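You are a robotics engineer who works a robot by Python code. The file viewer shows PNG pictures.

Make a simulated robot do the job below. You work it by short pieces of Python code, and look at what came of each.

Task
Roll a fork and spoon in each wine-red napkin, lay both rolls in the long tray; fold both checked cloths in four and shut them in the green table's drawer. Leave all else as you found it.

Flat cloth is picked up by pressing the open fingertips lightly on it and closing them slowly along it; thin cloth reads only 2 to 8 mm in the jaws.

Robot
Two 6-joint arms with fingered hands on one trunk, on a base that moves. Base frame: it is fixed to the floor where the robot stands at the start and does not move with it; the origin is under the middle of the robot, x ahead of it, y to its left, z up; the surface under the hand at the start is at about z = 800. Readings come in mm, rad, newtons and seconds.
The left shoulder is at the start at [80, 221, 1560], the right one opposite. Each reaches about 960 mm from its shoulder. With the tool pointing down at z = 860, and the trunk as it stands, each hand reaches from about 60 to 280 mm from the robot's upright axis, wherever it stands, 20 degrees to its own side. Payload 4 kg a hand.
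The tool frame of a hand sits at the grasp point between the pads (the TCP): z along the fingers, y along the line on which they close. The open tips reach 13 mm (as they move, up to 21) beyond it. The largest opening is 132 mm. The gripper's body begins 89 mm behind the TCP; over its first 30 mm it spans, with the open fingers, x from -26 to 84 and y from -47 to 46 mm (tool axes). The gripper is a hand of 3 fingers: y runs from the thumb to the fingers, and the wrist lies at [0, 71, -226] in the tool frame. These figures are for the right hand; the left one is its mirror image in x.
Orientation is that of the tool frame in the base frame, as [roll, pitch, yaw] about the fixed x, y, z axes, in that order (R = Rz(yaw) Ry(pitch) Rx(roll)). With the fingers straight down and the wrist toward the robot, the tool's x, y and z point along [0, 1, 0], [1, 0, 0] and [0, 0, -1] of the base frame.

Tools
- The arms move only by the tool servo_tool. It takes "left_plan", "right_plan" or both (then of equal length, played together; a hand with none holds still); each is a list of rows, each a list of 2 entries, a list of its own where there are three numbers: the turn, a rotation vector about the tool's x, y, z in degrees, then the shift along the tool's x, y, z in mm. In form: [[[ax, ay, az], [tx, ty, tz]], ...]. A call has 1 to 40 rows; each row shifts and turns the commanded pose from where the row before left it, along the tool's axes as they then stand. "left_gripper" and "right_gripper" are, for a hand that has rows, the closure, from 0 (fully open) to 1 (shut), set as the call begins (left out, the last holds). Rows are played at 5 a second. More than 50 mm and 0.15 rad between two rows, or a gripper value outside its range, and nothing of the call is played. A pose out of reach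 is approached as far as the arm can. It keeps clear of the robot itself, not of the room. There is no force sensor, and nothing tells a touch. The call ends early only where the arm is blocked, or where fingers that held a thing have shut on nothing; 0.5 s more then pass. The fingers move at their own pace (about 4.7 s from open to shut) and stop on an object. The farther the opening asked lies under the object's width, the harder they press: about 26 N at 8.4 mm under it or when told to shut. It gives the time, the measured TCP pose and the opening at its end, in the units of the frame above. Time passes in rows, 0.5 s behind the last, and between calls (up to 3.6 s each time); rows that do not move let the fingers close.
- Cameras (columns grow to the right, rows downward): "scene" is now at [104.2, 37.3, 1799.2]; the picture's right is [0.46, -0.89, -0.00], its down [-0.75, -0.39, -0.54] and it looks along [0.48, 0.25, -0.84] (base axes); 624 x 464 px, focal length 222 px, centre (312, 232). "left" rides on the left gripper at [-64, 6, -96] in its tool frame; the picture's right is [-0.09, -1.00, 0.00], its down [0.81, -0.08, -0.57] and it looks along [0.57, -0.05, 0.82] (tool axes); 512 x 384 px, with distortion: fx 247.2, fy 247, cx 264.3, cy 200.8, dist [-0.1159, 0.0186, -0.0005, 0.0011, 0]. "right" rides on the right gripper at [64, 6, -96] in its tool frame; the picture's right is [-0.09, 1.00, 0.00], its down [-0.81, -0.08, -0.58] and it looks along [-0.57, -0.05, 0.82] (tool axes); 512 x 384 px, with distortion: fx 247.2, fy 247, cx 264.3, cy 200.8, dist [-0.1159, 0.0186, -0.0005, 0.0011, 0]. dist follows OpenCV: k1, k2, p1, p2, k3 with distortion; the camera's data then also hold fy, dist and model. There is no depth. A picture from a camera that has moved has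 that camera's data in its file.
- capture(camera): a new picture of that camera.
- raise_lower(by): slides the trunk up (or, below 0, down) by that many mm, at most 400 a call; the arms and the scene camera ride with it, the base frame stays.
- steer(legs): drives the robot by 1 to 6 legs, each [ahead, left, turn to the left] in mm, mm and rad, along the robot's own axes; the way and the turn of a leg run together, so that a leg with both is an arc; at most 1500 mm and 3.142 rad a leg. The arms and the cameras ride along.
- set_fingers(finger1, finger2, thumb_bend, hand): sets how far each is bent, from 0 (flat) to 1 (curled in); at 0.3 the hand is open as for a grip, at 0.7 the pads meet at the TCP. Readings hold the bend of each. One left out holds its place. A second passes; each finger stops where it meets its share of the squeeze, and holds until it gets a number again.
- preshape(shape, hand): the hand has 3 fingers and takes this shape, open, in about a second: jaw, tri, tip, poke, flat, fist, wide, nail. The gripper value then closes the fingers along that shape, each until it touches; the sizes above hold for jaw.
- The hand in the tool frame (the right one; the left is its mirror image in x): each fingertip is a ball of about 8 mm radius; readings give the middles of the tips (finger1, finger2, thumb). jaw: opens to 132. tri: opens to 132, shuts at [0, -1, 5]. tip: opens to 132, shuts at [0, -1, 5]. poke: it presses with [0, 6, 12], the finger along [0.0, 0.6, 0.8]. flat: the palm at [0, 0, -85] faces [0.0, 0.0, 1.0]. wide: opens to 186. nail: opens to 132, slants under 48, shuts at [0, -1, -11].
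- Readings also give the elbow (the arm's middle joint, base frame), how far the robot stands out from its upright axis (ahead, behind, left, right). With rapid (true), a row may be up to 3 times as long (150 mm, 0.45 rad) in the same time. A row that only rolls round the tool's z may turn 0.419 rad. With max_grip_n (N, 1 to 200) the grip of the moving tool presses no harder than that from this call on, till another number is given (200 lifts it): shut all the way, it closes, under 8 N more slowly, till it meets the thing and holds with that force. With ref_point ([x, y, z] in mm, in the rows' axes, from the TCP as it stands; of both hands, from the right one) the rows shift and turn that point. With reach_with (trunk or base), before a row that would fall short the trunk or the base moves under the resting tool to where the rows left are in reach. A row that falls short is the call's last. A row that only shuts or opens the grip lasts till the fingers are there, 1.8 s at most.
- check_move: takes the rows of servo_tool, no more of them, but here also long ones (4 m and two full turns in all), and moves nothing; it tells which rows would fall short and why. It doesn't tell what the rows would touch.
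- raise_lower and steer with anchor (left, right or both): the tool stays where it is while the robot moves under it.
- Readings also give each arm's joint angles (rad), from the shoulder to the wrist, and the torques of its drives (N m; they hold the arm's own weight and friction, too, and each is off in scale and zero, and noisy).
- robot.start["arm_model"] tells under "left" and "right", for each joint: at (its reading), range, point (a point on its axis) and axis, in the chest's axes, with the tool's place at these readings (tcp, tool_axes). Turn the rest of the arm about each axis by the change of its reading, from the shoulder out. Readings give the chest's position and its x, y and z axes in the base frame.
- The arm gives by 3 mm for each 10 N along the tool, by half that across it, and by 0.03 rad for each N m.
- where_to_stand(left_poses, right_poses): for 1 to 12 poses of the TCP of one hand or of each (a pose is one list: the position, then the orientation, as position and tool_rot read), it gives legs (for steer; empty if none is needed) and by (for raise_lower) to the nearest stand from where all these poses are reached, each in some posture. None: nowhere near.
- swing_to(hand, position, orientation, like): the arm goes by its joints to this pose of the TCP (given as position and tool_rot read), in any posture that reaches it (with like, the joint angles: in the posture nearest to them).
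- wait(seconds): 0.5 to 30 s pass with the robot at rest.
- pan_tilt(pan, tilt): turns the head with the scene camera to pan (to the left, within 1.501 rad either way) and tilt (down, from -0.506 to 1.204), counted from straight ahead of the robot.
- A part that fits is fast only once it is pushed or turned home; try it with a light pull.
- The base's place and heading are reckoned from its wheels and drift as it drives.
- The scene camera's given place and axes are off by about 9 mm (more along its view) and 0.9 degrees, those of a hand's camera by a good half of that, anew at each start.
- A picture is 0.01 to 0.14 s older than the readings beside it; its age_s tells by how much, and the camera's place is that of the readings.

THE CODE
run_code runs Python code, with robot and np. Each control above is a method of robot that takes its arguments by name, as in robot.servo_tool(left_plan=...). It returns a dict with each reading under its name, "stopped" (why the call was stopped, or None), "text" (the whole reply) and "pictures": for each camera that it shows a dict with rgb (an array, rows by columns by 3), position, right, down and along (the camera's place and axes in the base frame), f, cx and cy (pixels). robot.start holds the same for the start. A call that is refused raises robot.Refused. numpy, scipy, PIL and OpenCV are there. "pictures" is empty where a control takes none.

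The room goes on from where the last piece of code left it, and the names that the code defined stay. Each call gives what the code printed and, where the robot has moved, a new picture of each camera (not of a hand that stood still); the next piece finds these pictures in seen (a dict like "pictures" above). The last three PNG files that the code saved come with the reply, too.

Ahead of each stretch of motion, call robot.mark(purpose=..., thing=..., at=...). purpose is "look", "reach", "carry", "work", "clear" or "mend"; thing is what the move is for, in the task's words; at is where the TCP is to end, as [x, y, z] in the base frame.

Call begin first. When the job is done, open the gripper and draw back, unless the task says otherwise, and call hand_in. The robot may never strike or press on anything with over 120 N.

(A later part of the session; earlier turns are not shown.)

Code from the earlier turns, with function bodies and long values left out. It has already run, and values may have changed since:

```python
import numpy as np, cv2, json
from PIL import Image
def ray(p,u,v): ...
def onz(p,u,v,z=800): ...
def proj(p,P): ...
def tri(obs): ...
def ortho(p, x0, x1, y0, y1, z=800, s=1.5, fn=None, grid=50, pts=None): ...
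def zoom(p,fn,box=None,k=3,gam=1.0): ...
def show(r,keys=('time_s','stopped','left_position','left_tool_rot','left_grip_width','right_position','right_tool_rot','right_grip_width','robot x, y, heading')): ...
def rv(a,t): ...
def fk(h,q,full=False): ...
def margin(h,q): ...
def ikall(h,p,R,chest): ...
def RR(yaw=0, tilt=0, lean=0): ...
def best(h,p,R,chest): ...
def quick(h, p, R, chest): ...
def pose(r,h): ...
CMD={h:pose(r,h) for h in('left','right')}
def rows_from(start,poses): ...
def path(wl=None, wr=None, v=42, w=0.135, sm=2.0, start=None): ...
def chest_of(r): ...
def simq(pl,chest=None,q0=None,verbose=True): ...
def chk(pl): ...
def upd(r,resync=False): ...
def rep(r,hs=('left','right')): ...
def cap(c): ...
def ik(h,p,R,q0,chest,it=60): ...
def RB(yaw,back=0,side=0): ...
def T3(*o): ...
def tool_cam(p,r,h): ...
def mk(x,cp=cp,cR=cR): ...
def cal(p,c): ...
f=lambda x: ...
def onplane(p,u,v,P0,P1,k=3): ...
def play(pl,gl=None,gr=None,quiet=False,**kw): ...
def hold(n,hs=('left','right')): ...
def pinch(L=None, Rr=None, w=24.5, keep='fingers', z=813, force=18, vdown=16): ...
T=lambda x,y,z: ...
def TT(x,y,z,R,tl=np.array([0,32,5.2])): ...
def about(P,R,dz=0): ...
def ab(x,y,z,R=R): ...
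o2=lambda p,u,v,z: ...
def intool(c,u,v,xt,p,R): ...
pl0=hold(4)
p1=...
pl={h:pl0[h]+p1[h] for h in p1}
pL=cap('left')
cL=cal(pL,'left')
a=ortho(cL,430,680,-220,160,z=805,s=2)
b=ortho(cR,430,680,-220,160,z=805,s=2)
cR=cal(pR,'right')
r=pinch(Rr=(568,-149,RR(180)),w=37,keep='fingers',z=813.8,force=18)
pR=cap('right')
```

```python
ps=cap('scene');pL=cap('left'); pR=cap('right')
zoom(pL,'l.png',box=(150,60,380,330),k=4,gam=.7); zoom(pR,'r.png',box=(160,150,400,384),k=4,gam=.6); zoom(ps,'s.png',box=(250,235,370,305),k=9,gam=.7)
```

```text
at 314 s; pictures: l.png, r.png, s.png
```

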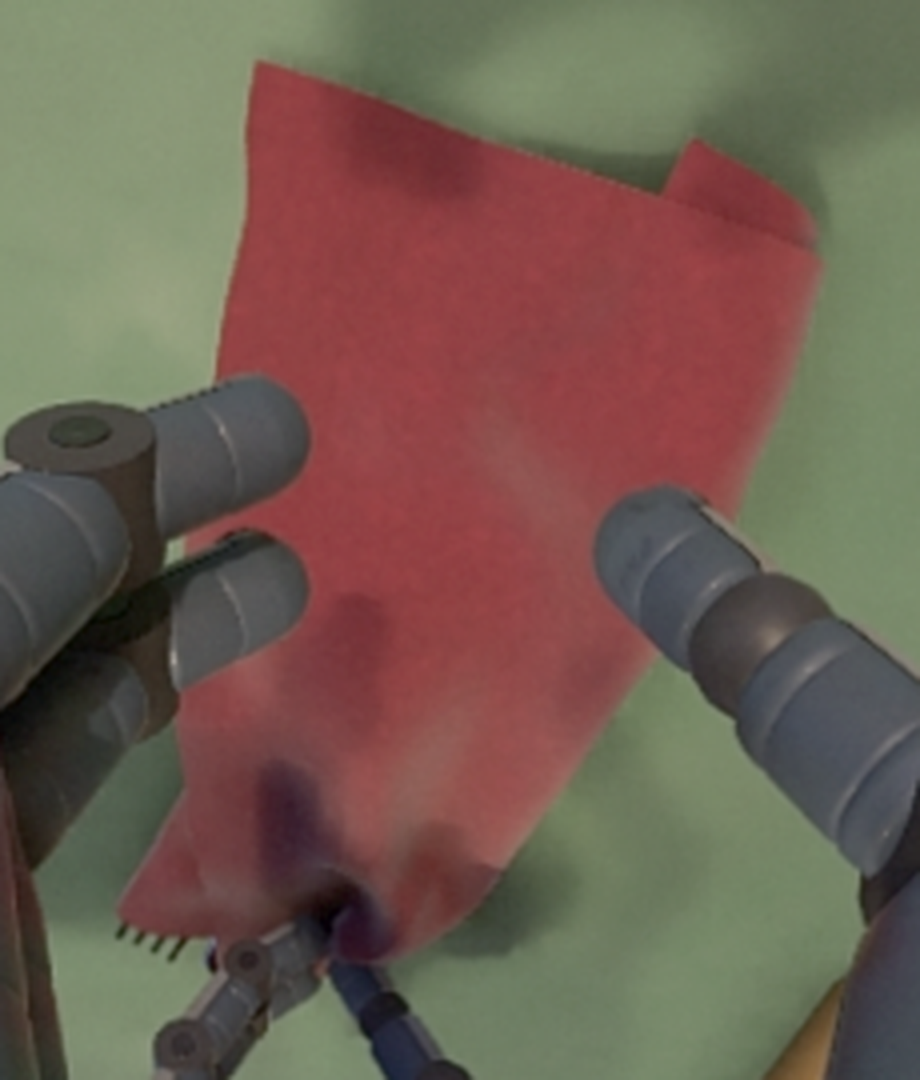

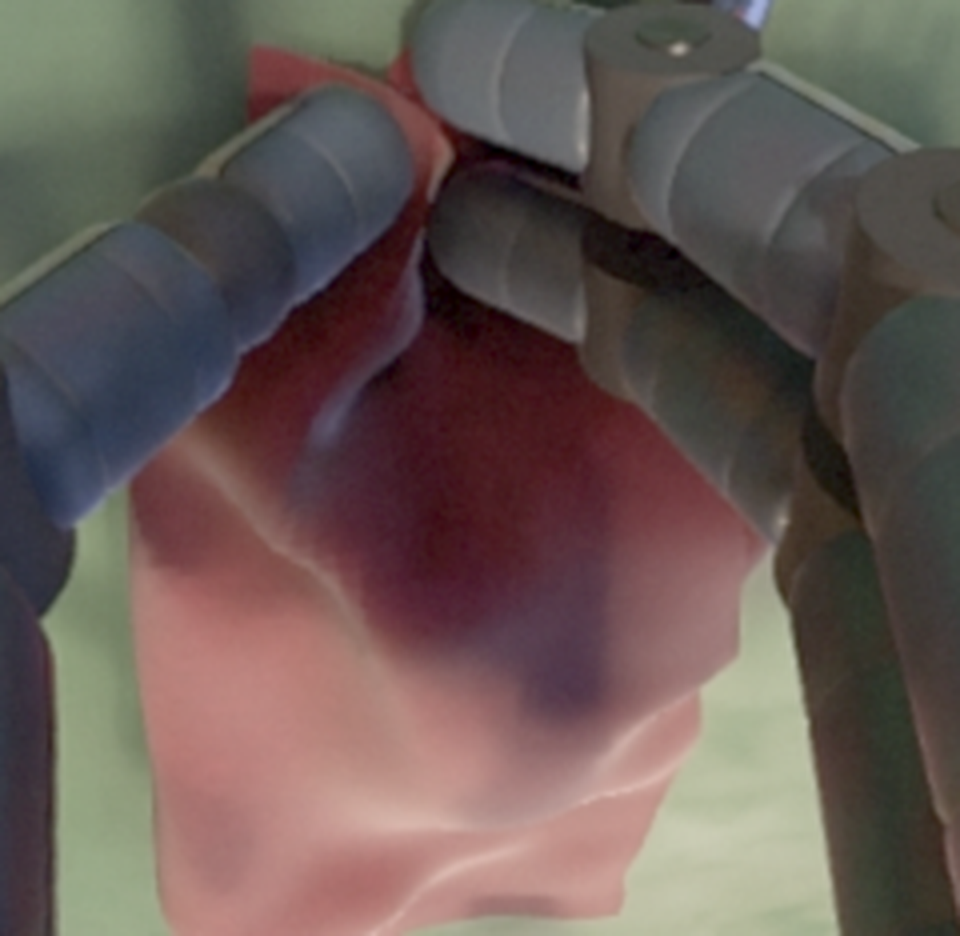

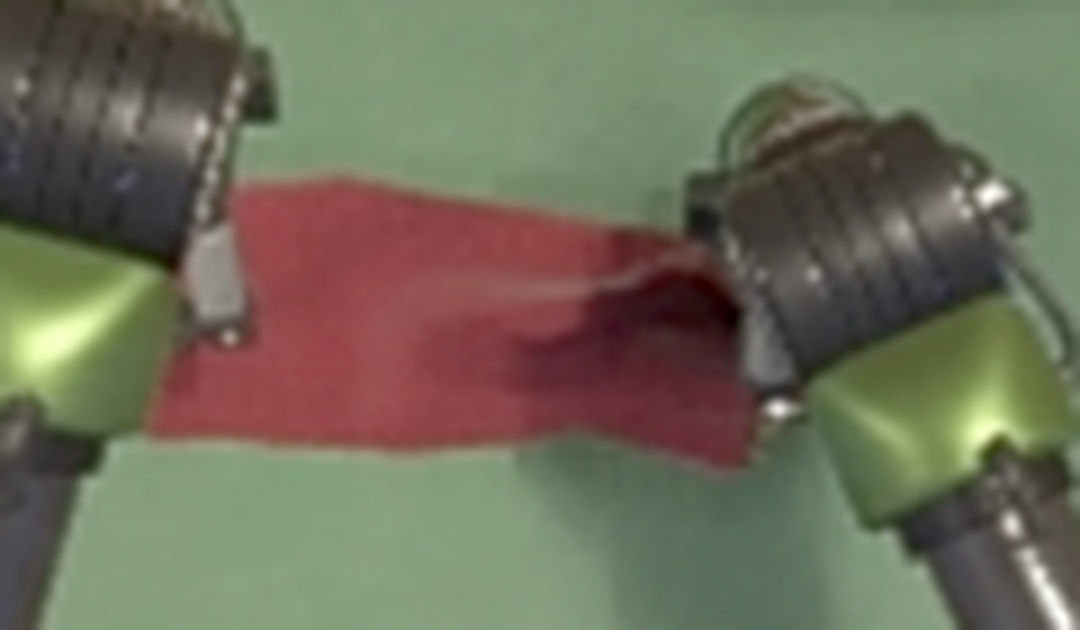

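```python
robot.mark(purpose='mend',thing='second roll: tail edge',at=[540,-25,875])
p0=CMD['right'][0].copy(); R0=RR(180)
pl={'right':[(p0+np.array([min(18,2.8*(i+1)),0,0.6]),R0) for i in range(7)]}
st={'right':pl['right'][-1]}
p1=path(None,[([567,-149,850],RR(180),12),([545,-100,878],RR(178,4)),([520,-55,880],RR(176,8))],v=24,start=st)
pl['right']+=p1['right']; simq(pl)
if chk(pl): r=play(pl,gr=.735)
ps=cap('scene');pL=cap('left'); pR=cap('right')
cL=cal(pL,'left'); cR=cal(pR,'right')
a=ortho(cL,430,680,-220,160,z=803,s=2); b=ortho(cR,430,680,-220,160,z=803,s=2)
Image.fromarray(np.vstack([a,b])).save('o.png')
zoom(pL,'l.png',k=2,gam=.8); zoom(pR,'r.png',k=2,gam=.8)
```

```text
right 17 rows maxerr 0.001 min [-0.75 -0.12  1.8  -0.58 -1.26 -2.78] max [-0.38 -0.08  1.99 -0.24 -1.07 -2.37] maxstep 0.09
check: every row is in reach
t=317.7 right [519.9 -57.5 878.8] err [-0.1 -2.5 -1.2] rot 0.004 w 35.2 tips [[11.6, 24.8, 4.9], [-11.9, 25.3, 4.8], [-0.1, -27.0, 4.2]] q [-0.75 -0.13  2.   -0.58 -1.26 -2.37]
at 318 s; pictures: scene, right, o.png, l.png, r.png
```

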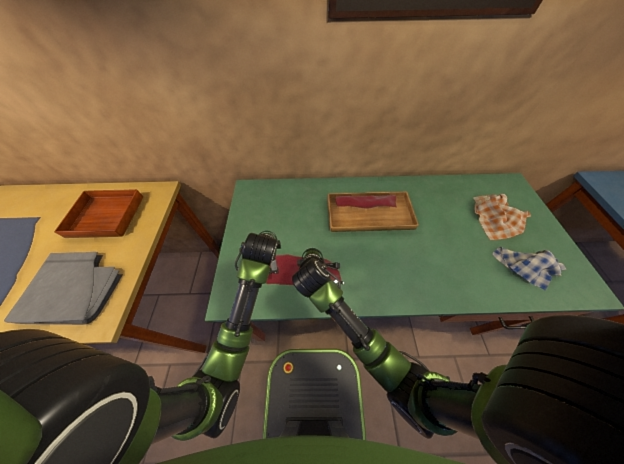

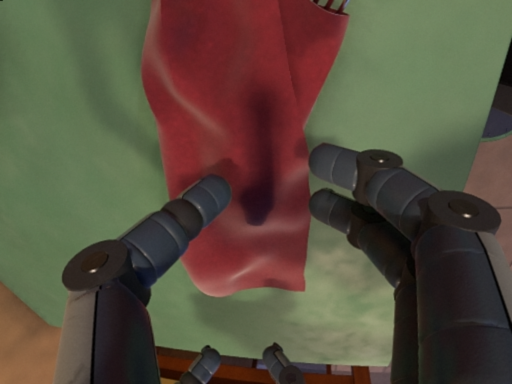

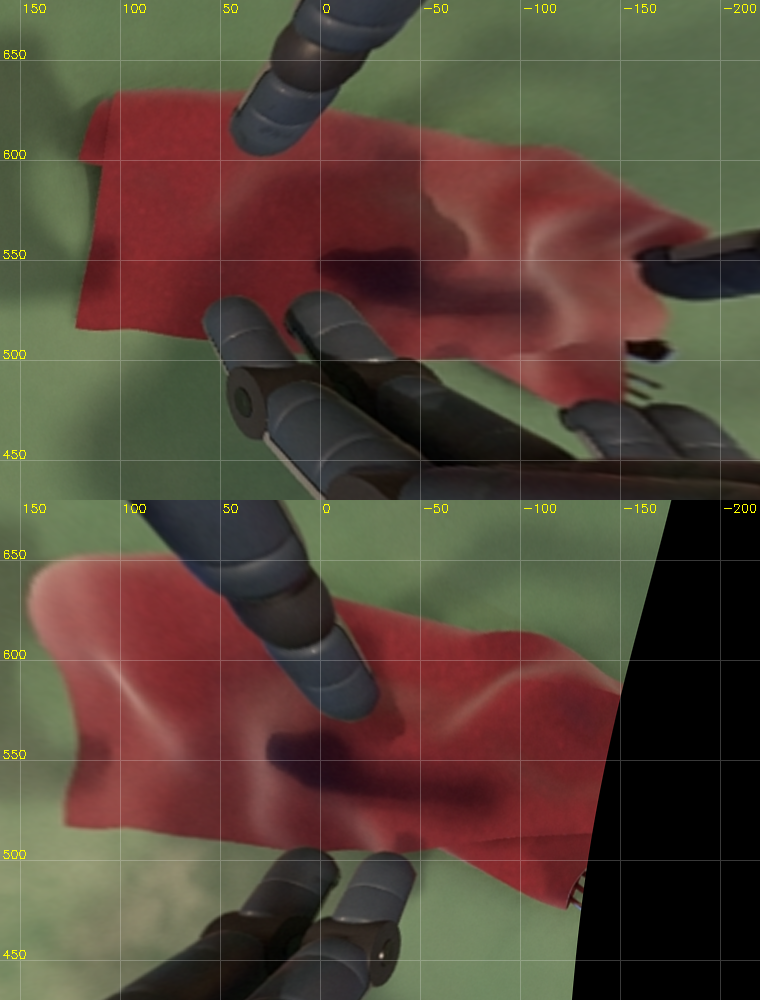

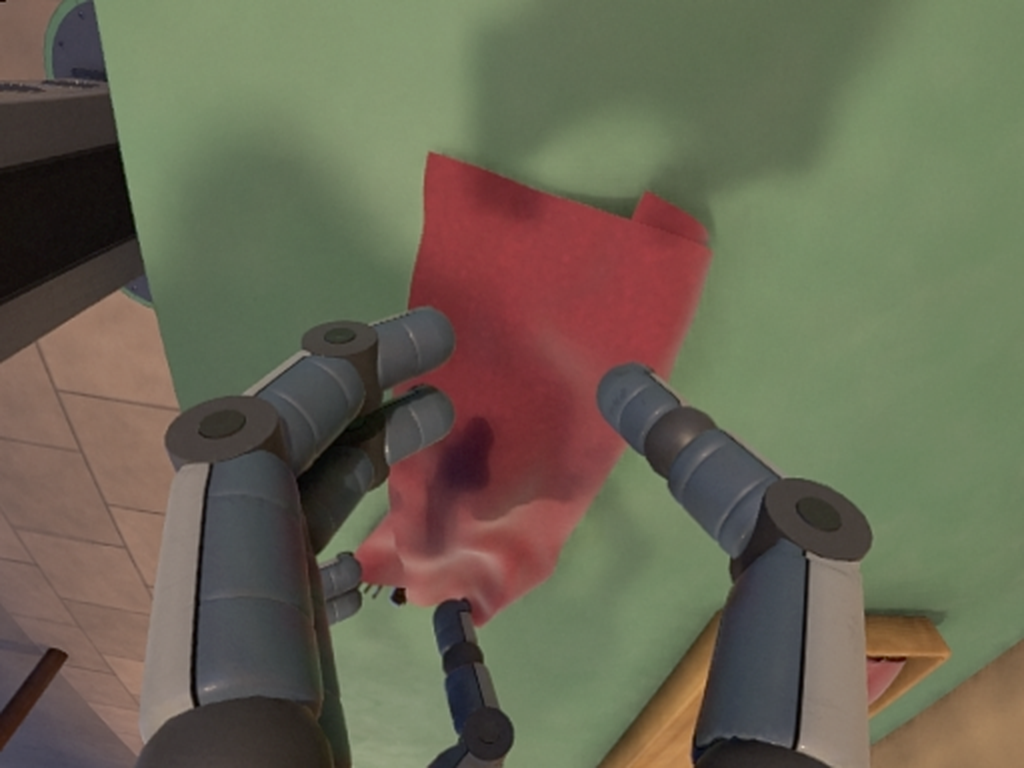

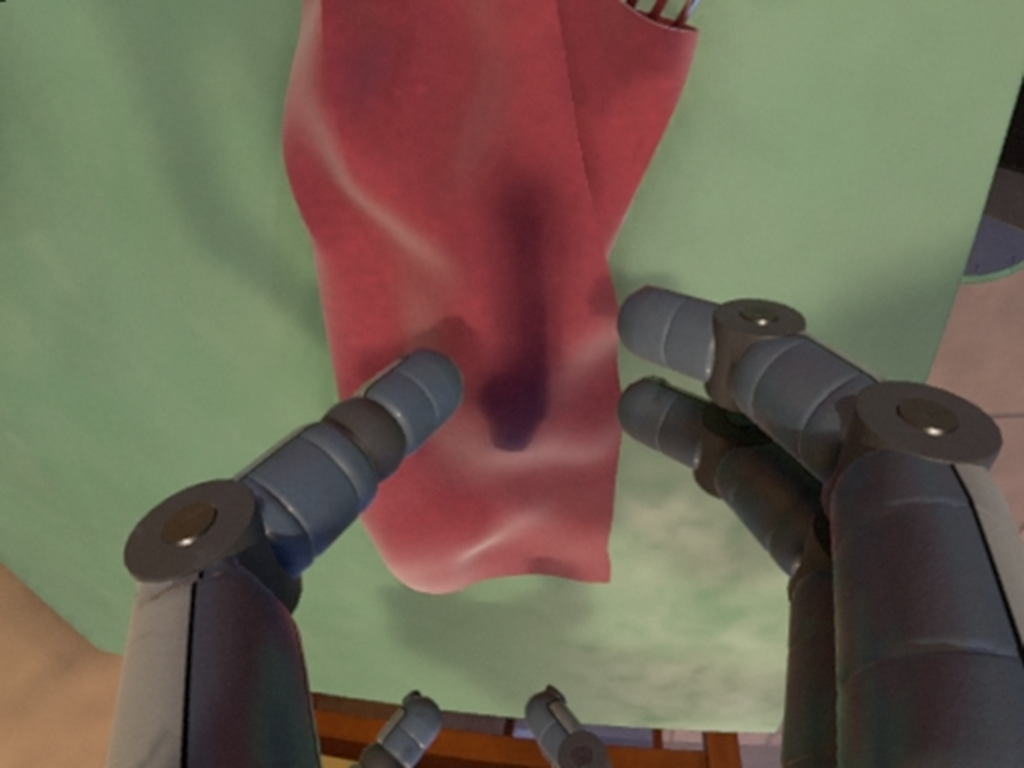

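```python
def tcp_for(tip,R,off): return np.array(tip,float)-R@np.array(off,float)
R0=RR(172,-6); off=(0,-27,4.2)
robot.mark(purpose='mend',thing='second roll: draw the wrap tight',at=list(tcp_for((452,3,809),R0,off).round()))
wr=[(tcp_for((512,-14,840),R0,off),R0),(tcp_for((512,-12,818),R0,off),R0,14),(tcp_for((512,-12,808.6),R0,off),R0,7)]
pl=path(None,wr,v=22,sm=1); 
p2=path(None,[(tcp_for((452,3,808.6),R0,off),R0)],v=9,sm=1,start={'right':pl['right'][-1]})
pl['right']+=[pl['right'][-1]]+p2['right']; simq(pl)
if chk(pl): r=play(pl)
ps=cap('scene');pL=cap('left'); pR=cap('right')
cL=cal(pL,'left'); cR=cal(pR,'right')
a=ortho(cL,400,680,-220,160,z=803,s=2); b=ortho(cR,400,680,-220,160,z=803,s=2)
Image.fromarray(np.vstack([a,b])).save('o.png')
zoom(pL,'l.png',k=2,gam=.8); zoom(ps,'s.png',box=(250,235,370,325),k=8,gam=.7)
```

```text
right 16 rows maxerr 0.001 min [-0.96 -0.09  1.74 -0.56 -1.44 -2.35] max [-0.76 -0.    1.96 -0.46 -1.3  -2.1 ] maxstep 0.06
check: every row is in reach
t=321.3 right [427.8   5.2 817.4] err [ 1.96 -1.48  1.8 ] rot 0.016 w 35.6 tips [[11.6, 24.8, 4.9], [-11.9, 25.3, 4.8], [-0.1, -27.0, 4.2]] q [-0.96 -0.1   1.85 -0.52 -1.44 -2.09]
at 321 s; pictures: scene, right, o.png, l.png, s.png
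```

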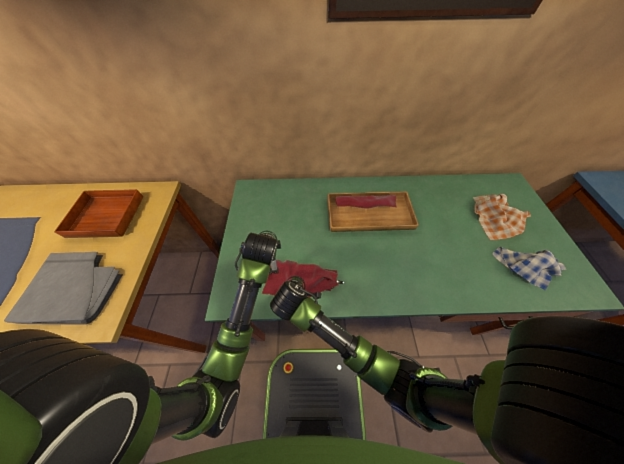

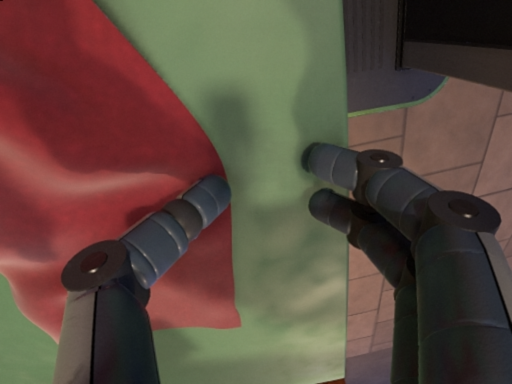

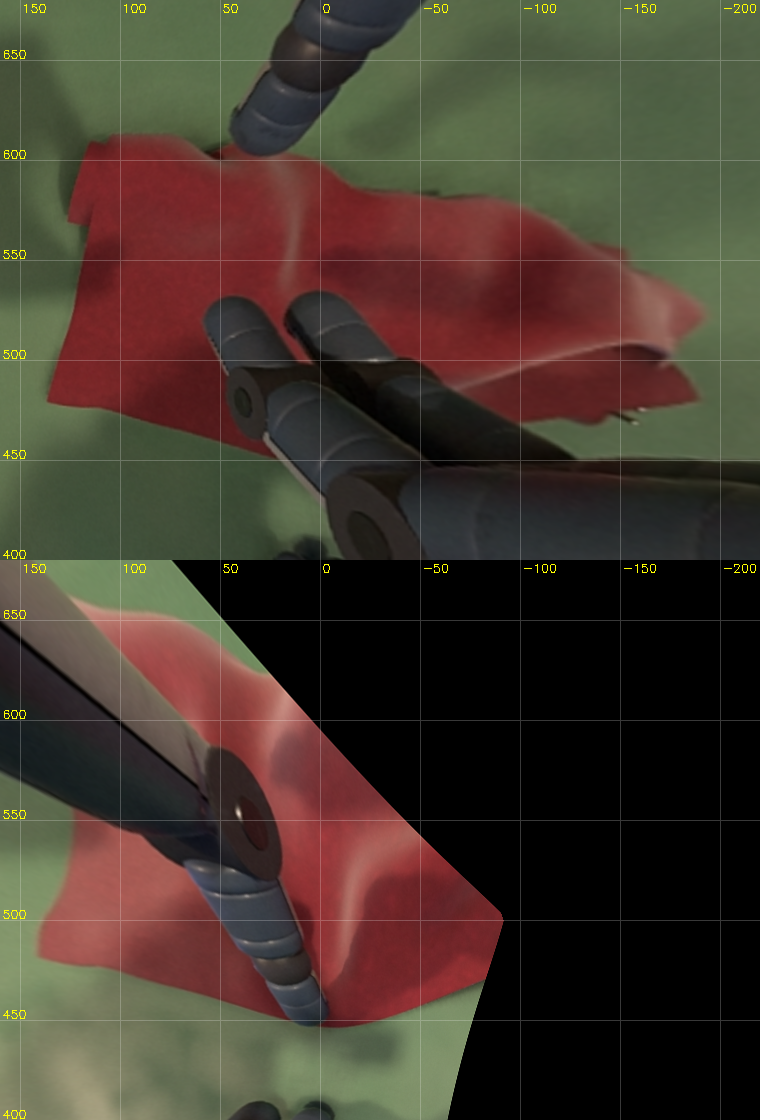

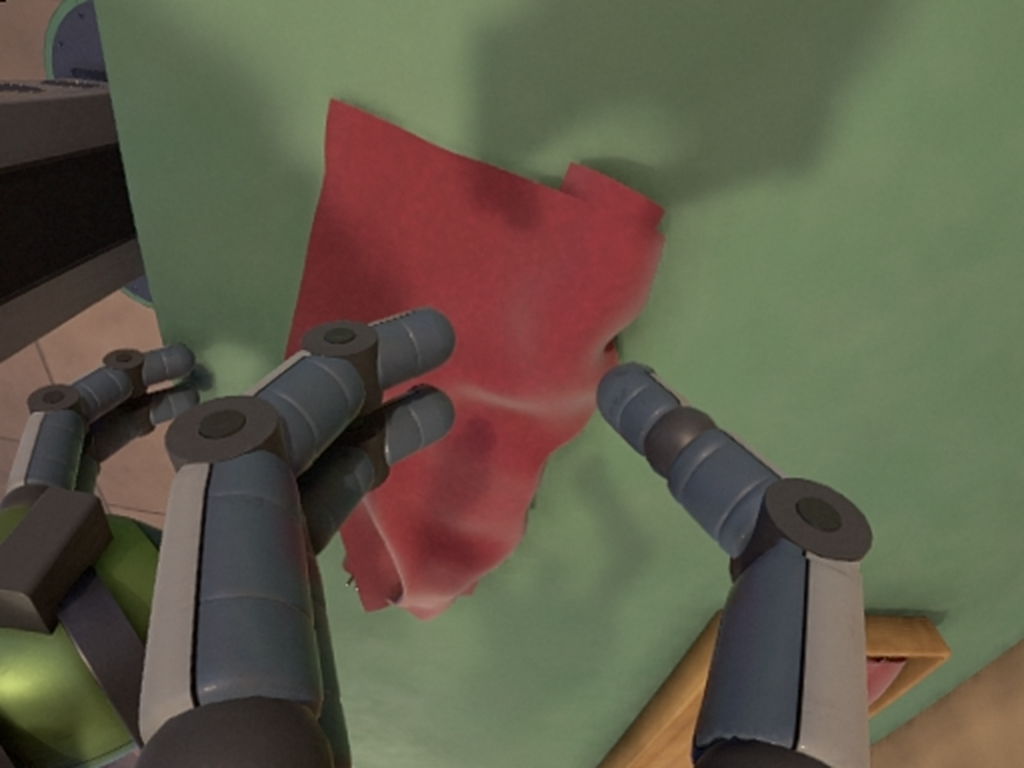

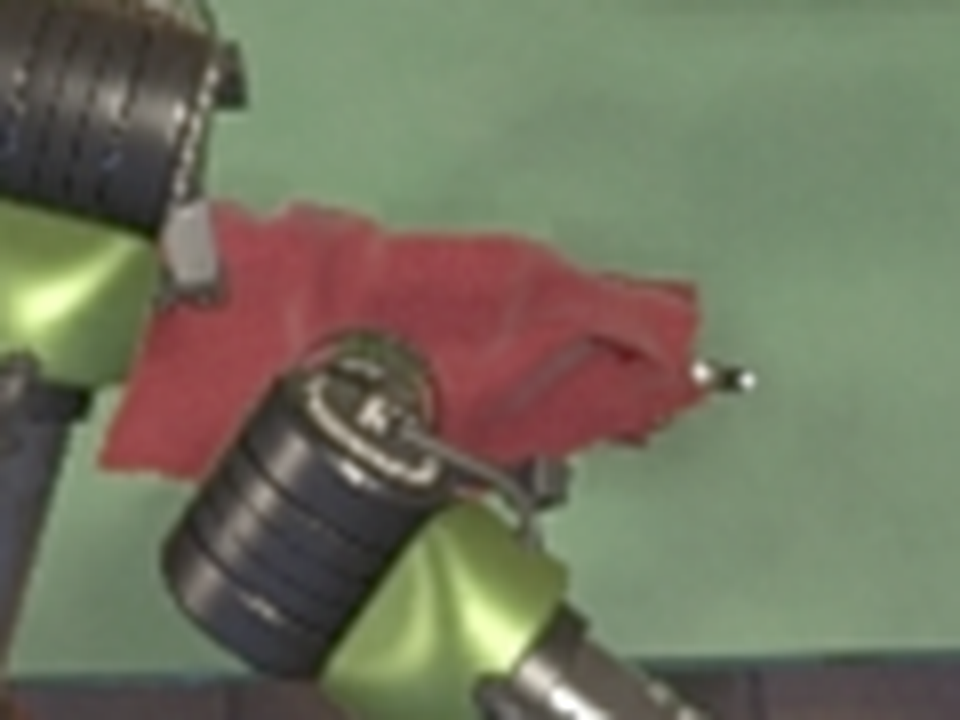

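```python
R0=RR(172,-6)
robot.mark(purpose='mend',thing='second roll: draw the wrap tight',at=list(tcp_for((468,-85,850),R0,off).round()))
pl=path(None,[(tcp_for((452,3,828),R0,off),R0,12),(tcp_for((466,-85,855),R0,off),R0)],v=26,sm=1.5); simq(pl)
r=play(pl)
ps=cap('scene');pL=cap('left'); pR=cap('right')
cL=cal(pL,'left'); cR=cal(pR,'right')
a=ortho(cL,400,680,-220,160,z=803,s=2); b=ortho(cR,400,680,-220,160,z=803,s=2)
Image.fromarray(np.vstack([a,b])).save('o.png')
zoom(pR,'r.png',k=2,gam=.8); zoom(ps,'s.png',box=(250,235,370,325),k=8,gam=.7)
```

```text
right 7 rows maxerr 0.001 min [-0.96 -0.21  1.83 -0.51 -1.49 -2.35] max [-0.74 -0.08  2.08 -0.43 -1.45 -2.1 ] maxstep 0.06
t=323.2 right [439.7 -83.8 860.8] err [-0.14 -2.48 -1.2 ] rot 0.008 w 34.8 tips [[11.6, 24.8, 4.9], [-11.9, 25.3, 4.8], [-0.1, -25.4, 4.0]] q [-0.73 -0.23  2.1  -0.43 -1.45 -2.35]
at 323 s; pictures: scene, right, o.png, r.png, s.png
```

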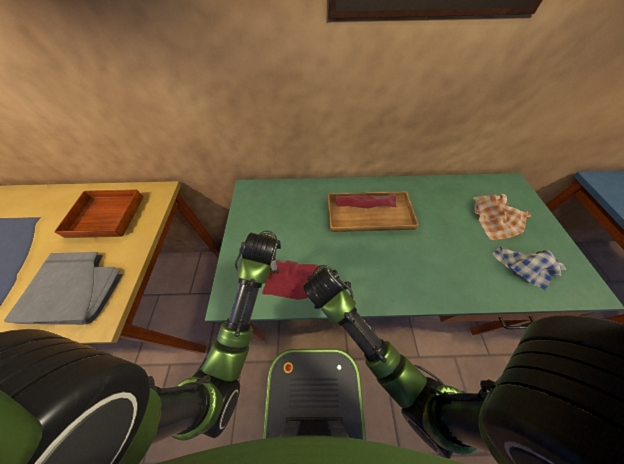

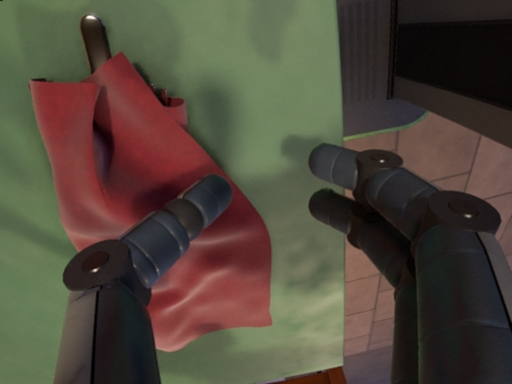

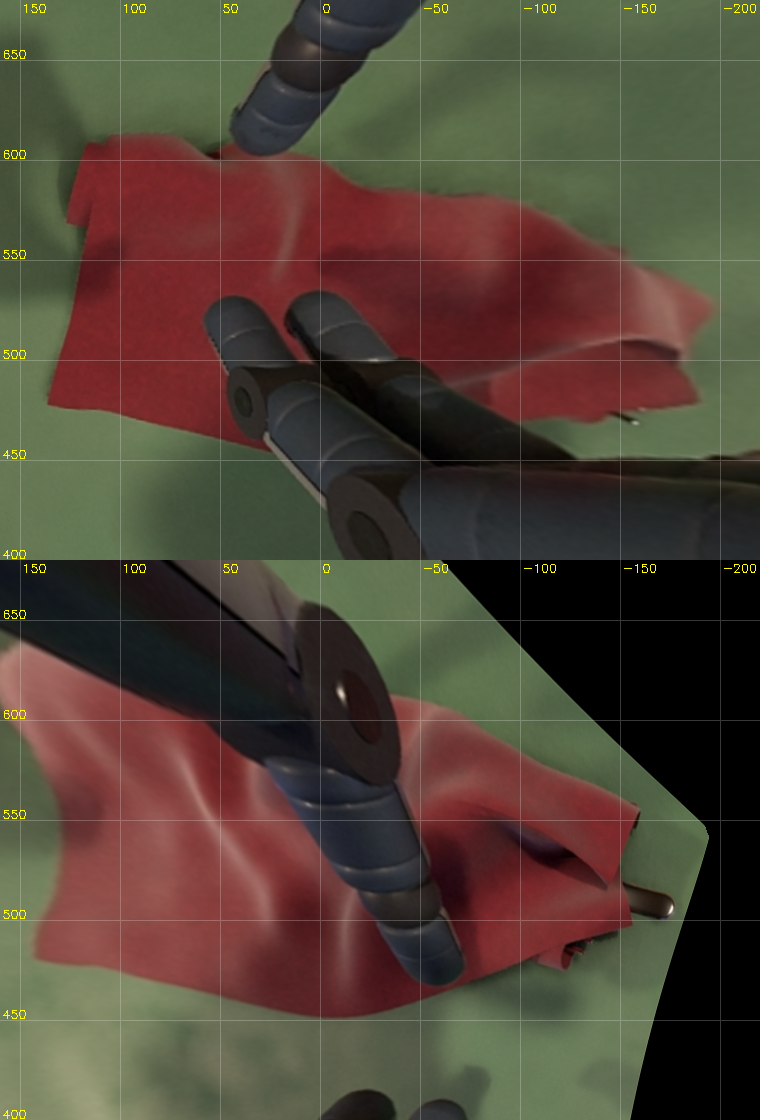

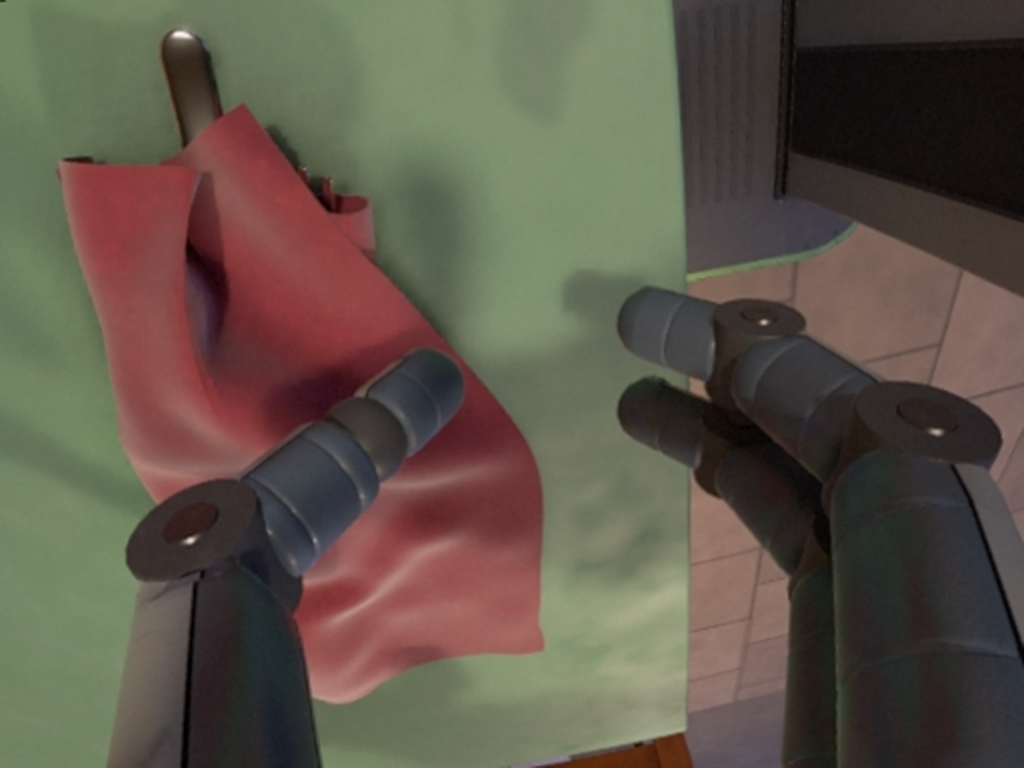

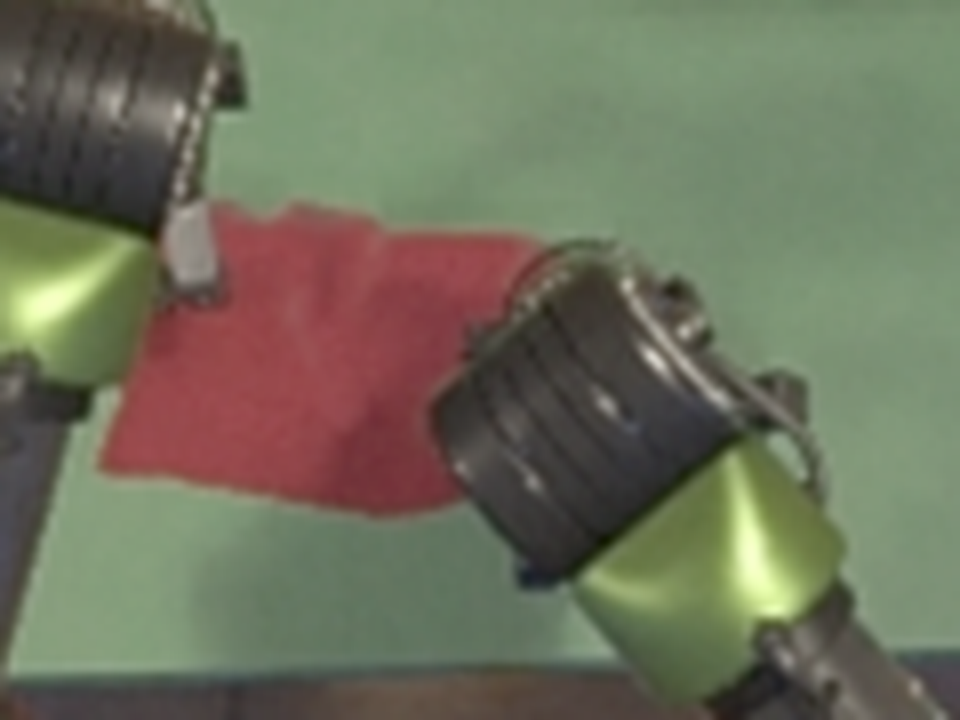

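```python
off=(0,-26,4.2)
robot.mark(purpose='mend',thing='second roll: draw the wrap tight',at=list(tcp_for((418,-66,809),R0,off).round()))
wr=[(tcp_for((478,-71,825),R0,off),R0,16),(tcp_for((478,-71,808.6),R0,off),R0,8)]
pl=path(None,wr,v=22,sm=1); 
p2=path(None,[(tcp_for((420,-66,808.6),R0,off),R0)],v=9,sm=1,start={'right':pl['right'][-1]})
p3=path(None,[(tcp_for((420,-66,828),R0,off),R0,12),(tcp_for((445,-125,858),R0,off),R0)],v=26,sm=1.5,start={'right':p2['right'][-1]})
pl['right']+=[pl['right'][-1]]+p2['right']+[p2['right'][-1]]+p3['right']; simq(pl)
if chk(pl): r=play(pl)
ps=cap('scene');pL=cap('left'); pR=cap('right')
cL=cal(pL,'left'); cR=cal(pR,'right')
a=ortho(cL,380,680,-220,160,z=803,s=2); b=ortho(cR,380,680,-220,160,z=803,s=2)
Image.fromarray(np.vstack([a,b])).save('o.png')
zoom(pR,'r.png',k=2,gam=.8); zoom(ps,'s.png',box=(250,235,370,325),k=8,gam=.7)
```

```text
right 22 rows maxerr 0.001 min [-0.89 -0.32  1.91 -0.49 -1.45 -2.41] max [-0.67 -0.17  2.18 -0.4  -1.34 -2.15] maxstep 0.08
check: every row is in reach
t=328.1 right [ 420.3 -124.3  863.2] err [ 0.47 -2.84 -1.69] rot 0.008 w 34.5 tips [[11.6, 24.8, 4.9], [-11.9, 25.3, 4.8], [-0.1, -25.4, 4.0]] q [-0.66 -0.34  2.19 -0.4  -1.41 -2.41]
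at 328 s; pictures: scene, right, o.png, r.png, s.png
```

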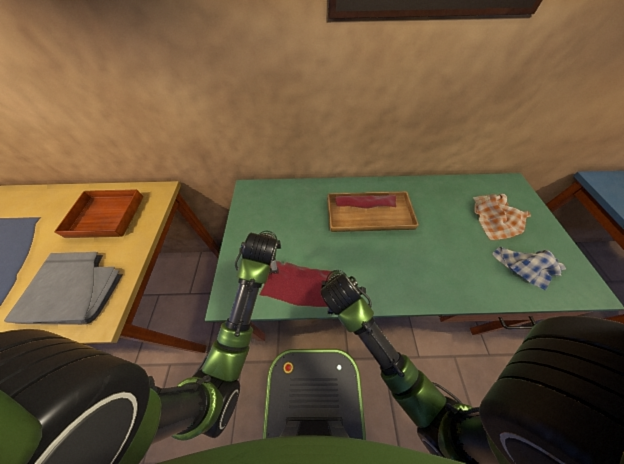

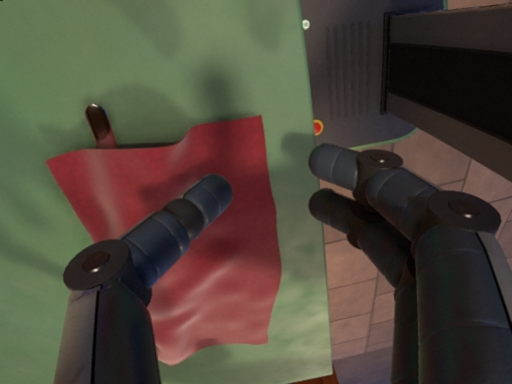

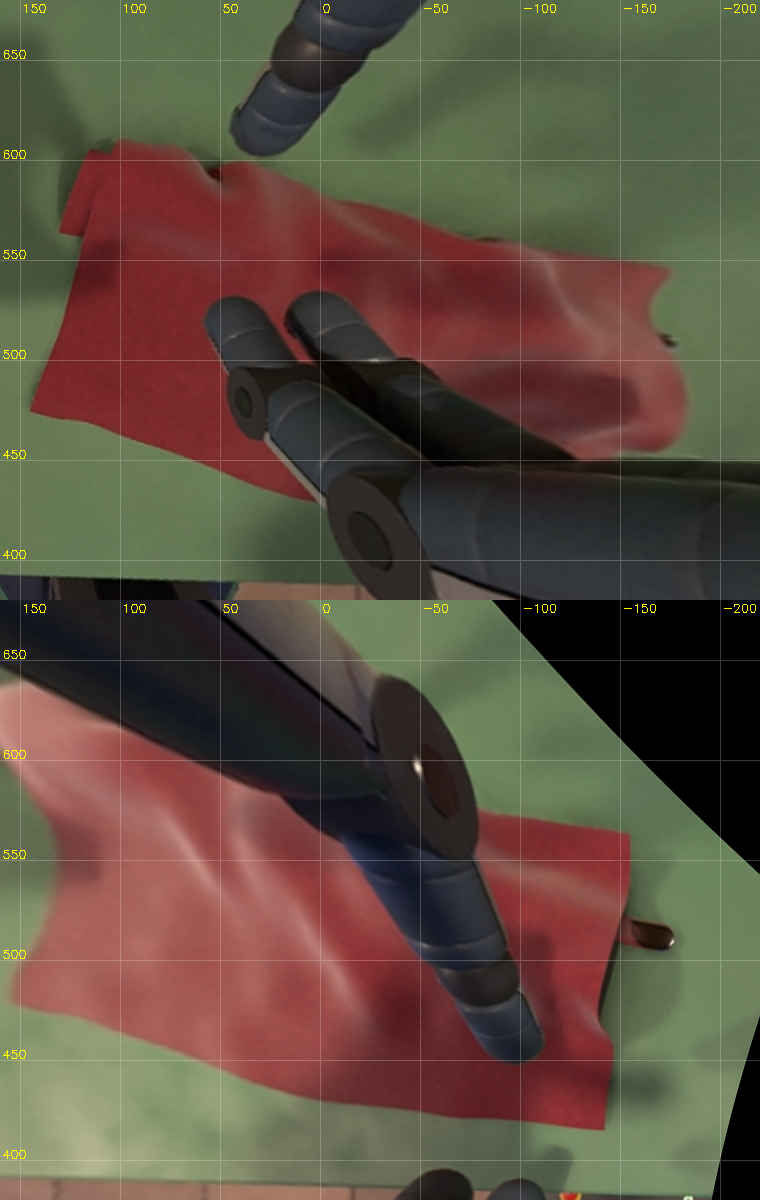

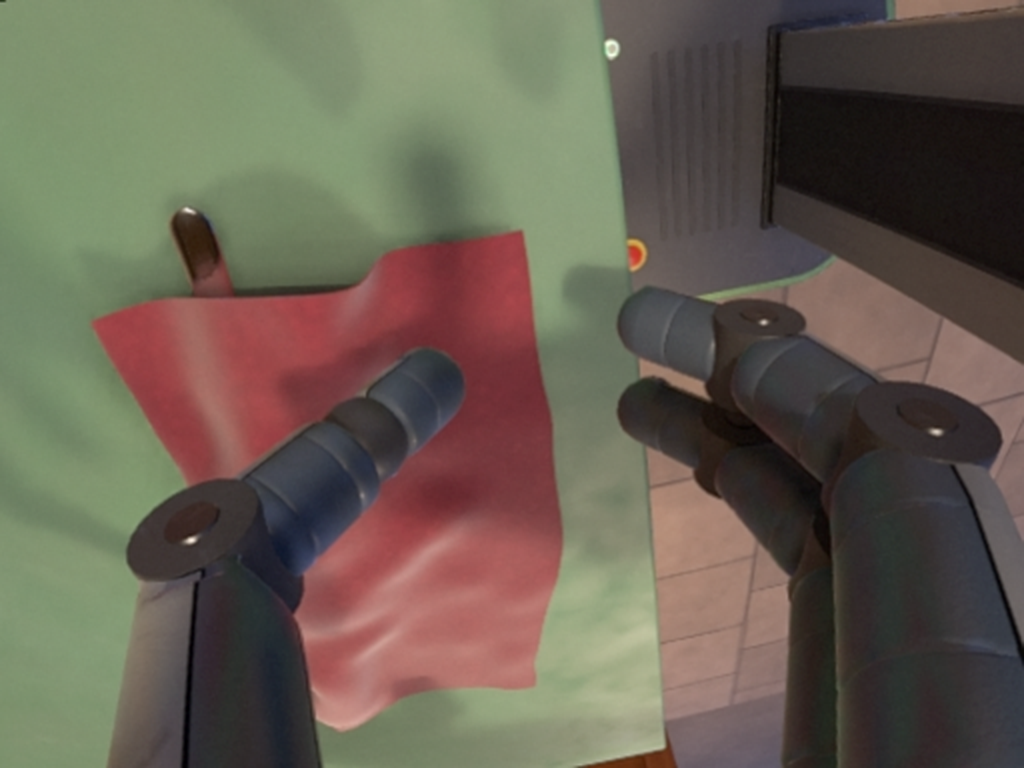

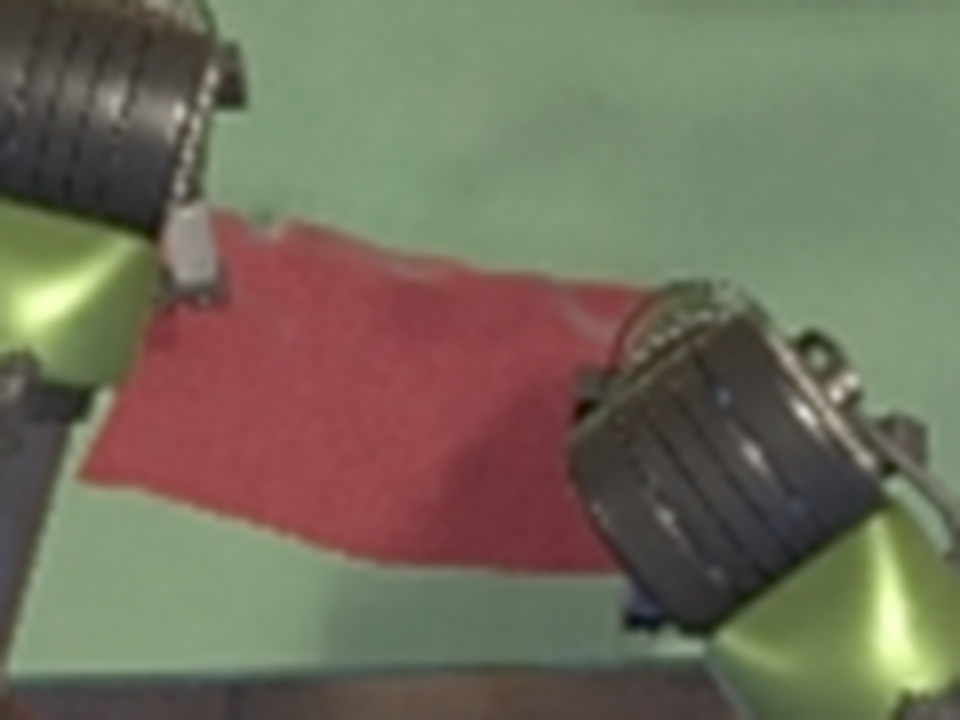

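```python
robot.mark(purpose='mend',thing='second roll: draw the wrap tight',at=list(tcp_for((405,-112,809),R0,off).round()))
wr=[(tcp_for((450,-119,825),R0,off),R0,16),(tcp_for((450,-119,808.6),R0,off),R0,8)]
pl=path(None,wr,v=22,sm=1); 
p2=path(None,[(tcp_for((404,-108,808.6),R0,off),R0)],v=9,sm=1,start={'right':pl['right'][-1]})
p3=path(None,[(tcp_for((404,-108,826),R0,off),R0,12)],v=26,sm=.5,start={'right':p2['right'][-1]})
pl['right']+=[pl['right'][-1]]+p2['right']+[p2['right'][-1]]+p3['right']; simq(pl)
if chk(pl):
    r=play(pl)
    robot.mark(purpose='mend',thing='spoon: push it back into the roll',at=[505,-197,850])
    pl=path(None,[([420,-150,862],RR(178,-3)),([503,-197,852],RR(188,0))],v=26,sm=1.5); simq(pl)
    if chk(pl): r=play(pl,gr=.985)
ps=cap('scene');pL=cap('left'); pR=cap('right')
cL=cal(pL,'left'); cR=cal(pR,'right')
a=ortho(cL,360,660,-220,160,z=803,s=2); b=ortho(cR,360,660,-220,160,z=803,s=2)
Image.fromarray(np.vstack([a,b])).save('o.png')
zoom(pR,'r.png',k=2,gam=.8); zoom(ps,'s.png',box=(250,235,370,325),k=8,gam=.7)
```

```text
right 17 rows maxerr 0.001 min [-0.83 -0.39  2.03 -0.47 -1.41 -2.4 ] max [-0.67 -0.31  2.16 -0.4  -1.29 -2.19] maxstep 0.04
check: every row is in reach
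t=332.0 right [ 378.9 -107.3  831.5] err [ 0.07 -2.84 -1.39] rot 0.007 w 35.2 tips [[11.6, 24.8, 4.9], [-11.9, 25.3, 4.8], [-0.1, -25.4, 4.0]] q [-0.82 -0.41  2.15 -0.47 -1.37 -2.21]
right 8 rows maxerr 0.057 min [-0.8  -0.4   2.09 -0.46 -1.37 -3.  ] max [-0.26 -0.28  2.21 -0.06 -1.12 -2.26] maxstep 0.13
check: right hand would fall short: row 8 (row 8: joint 6 at its end (1 is at the shoulder); short by 10.0 mm and 0.017 rad; no clear posture reaches the last pose from here; it does with the base 100.0 mm ahead and 0.0 to the left; it does with the tool turned by [0.035, -0.262, 0.0] rad about the base axes; with reach_with the robot looks for a place from which the rows are in reach)
right fingertips at the last pose, as now bent (base frame): [[480.0, -215.0, 845.0], [476.0, -191.0, 845.0], [529.0, -196.0, 846.0]]
at 332 s; pictures: scene, right, o.png, r.png, s.png
```

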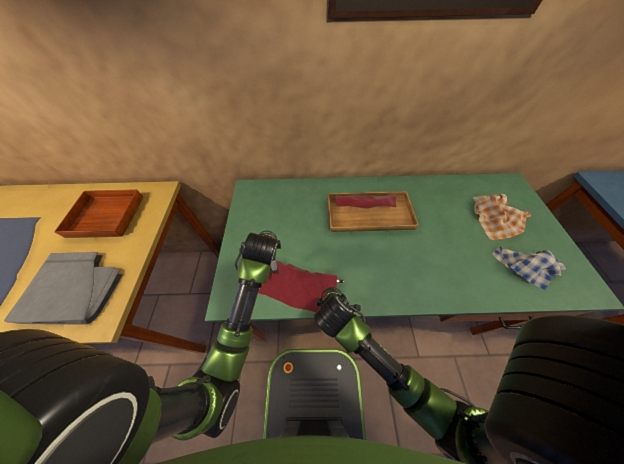

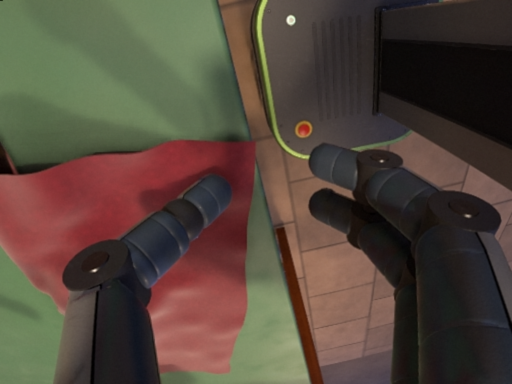

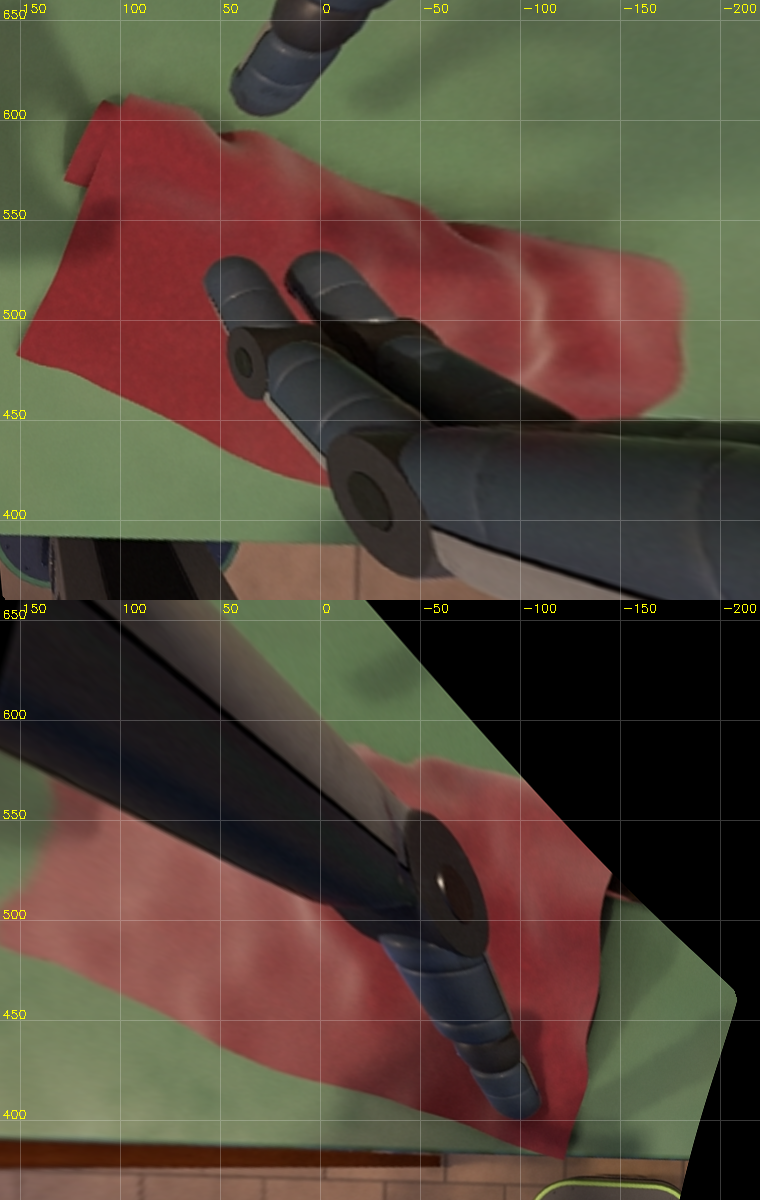

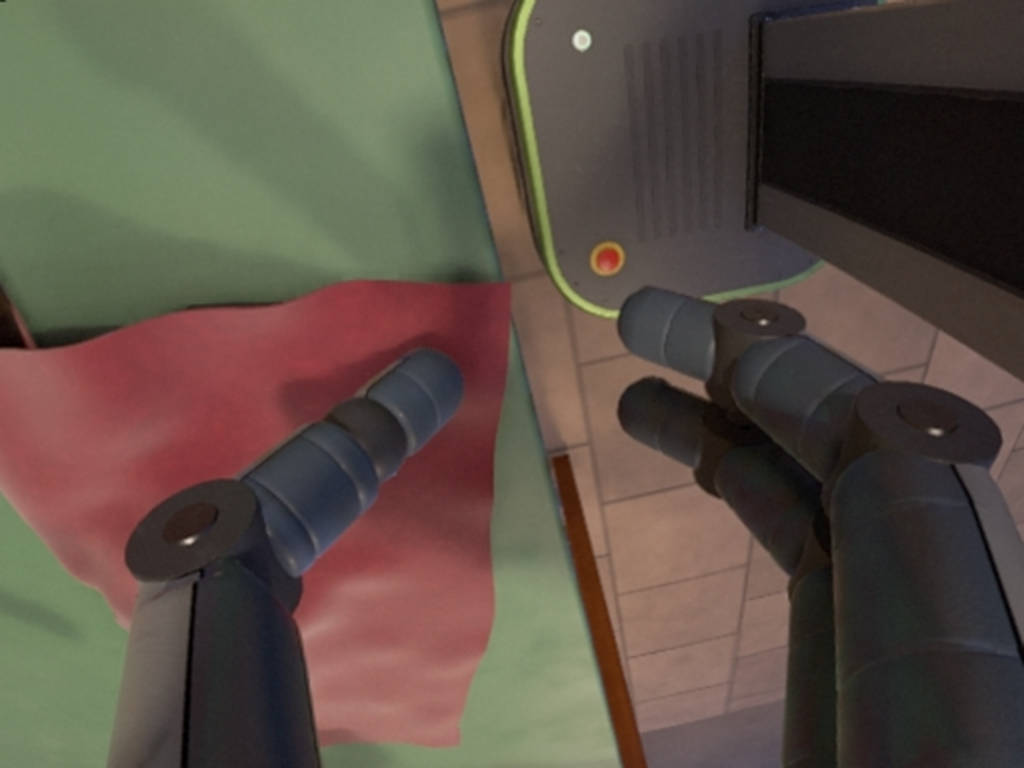

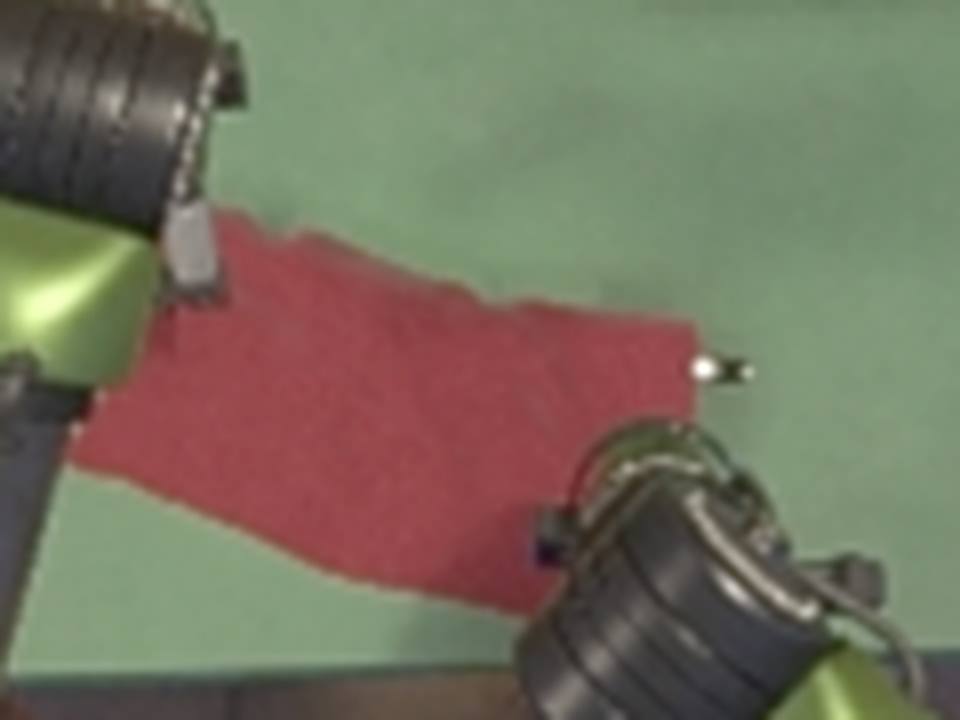

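```python
robot.mark(purpose='mend',thing='spoon: push it back into the roll',at=[503,-200,845])
pl=path(None,[([420,-155,858],RR(175,-3)),([502,-199,846],RR(179,0))],v=26,sm=1.5); simq(pl)
if chk(pl): r=play(pl,gr=1,max_grip_n=6)
pR=cap('right'); cR=cal(pR,'right'); ortho(cR,450,600,-240,-80,z=804,s=5,fn='o.png',grid=25); zoom(pR,'r.png',k=2,gam=.8)
```

```text
right 8 rows maxerr 0.000 min [-0.8  -0.41  2.07 -0.46 -1.37 -2.85] max [-0.29 -0.28  2.2  -0.19 -1.12 -2.25] maxstep 0.11
check: every row is in reach
t=334.2 right [ 502.5 -202.2  844.5] err [ 0.5 -3.2 -1.5] rot 0.004 w 0.0 tips [[11.9, 6.2, 4.8], [-12.1, 5.8, 5.6], [-0.7, -4.5, 2.5]] q [-0.27 -0.29  2.09 -0.17 -1.11 -2.87]
at 334 s; pictures: scene, right, o.png, r.png
```

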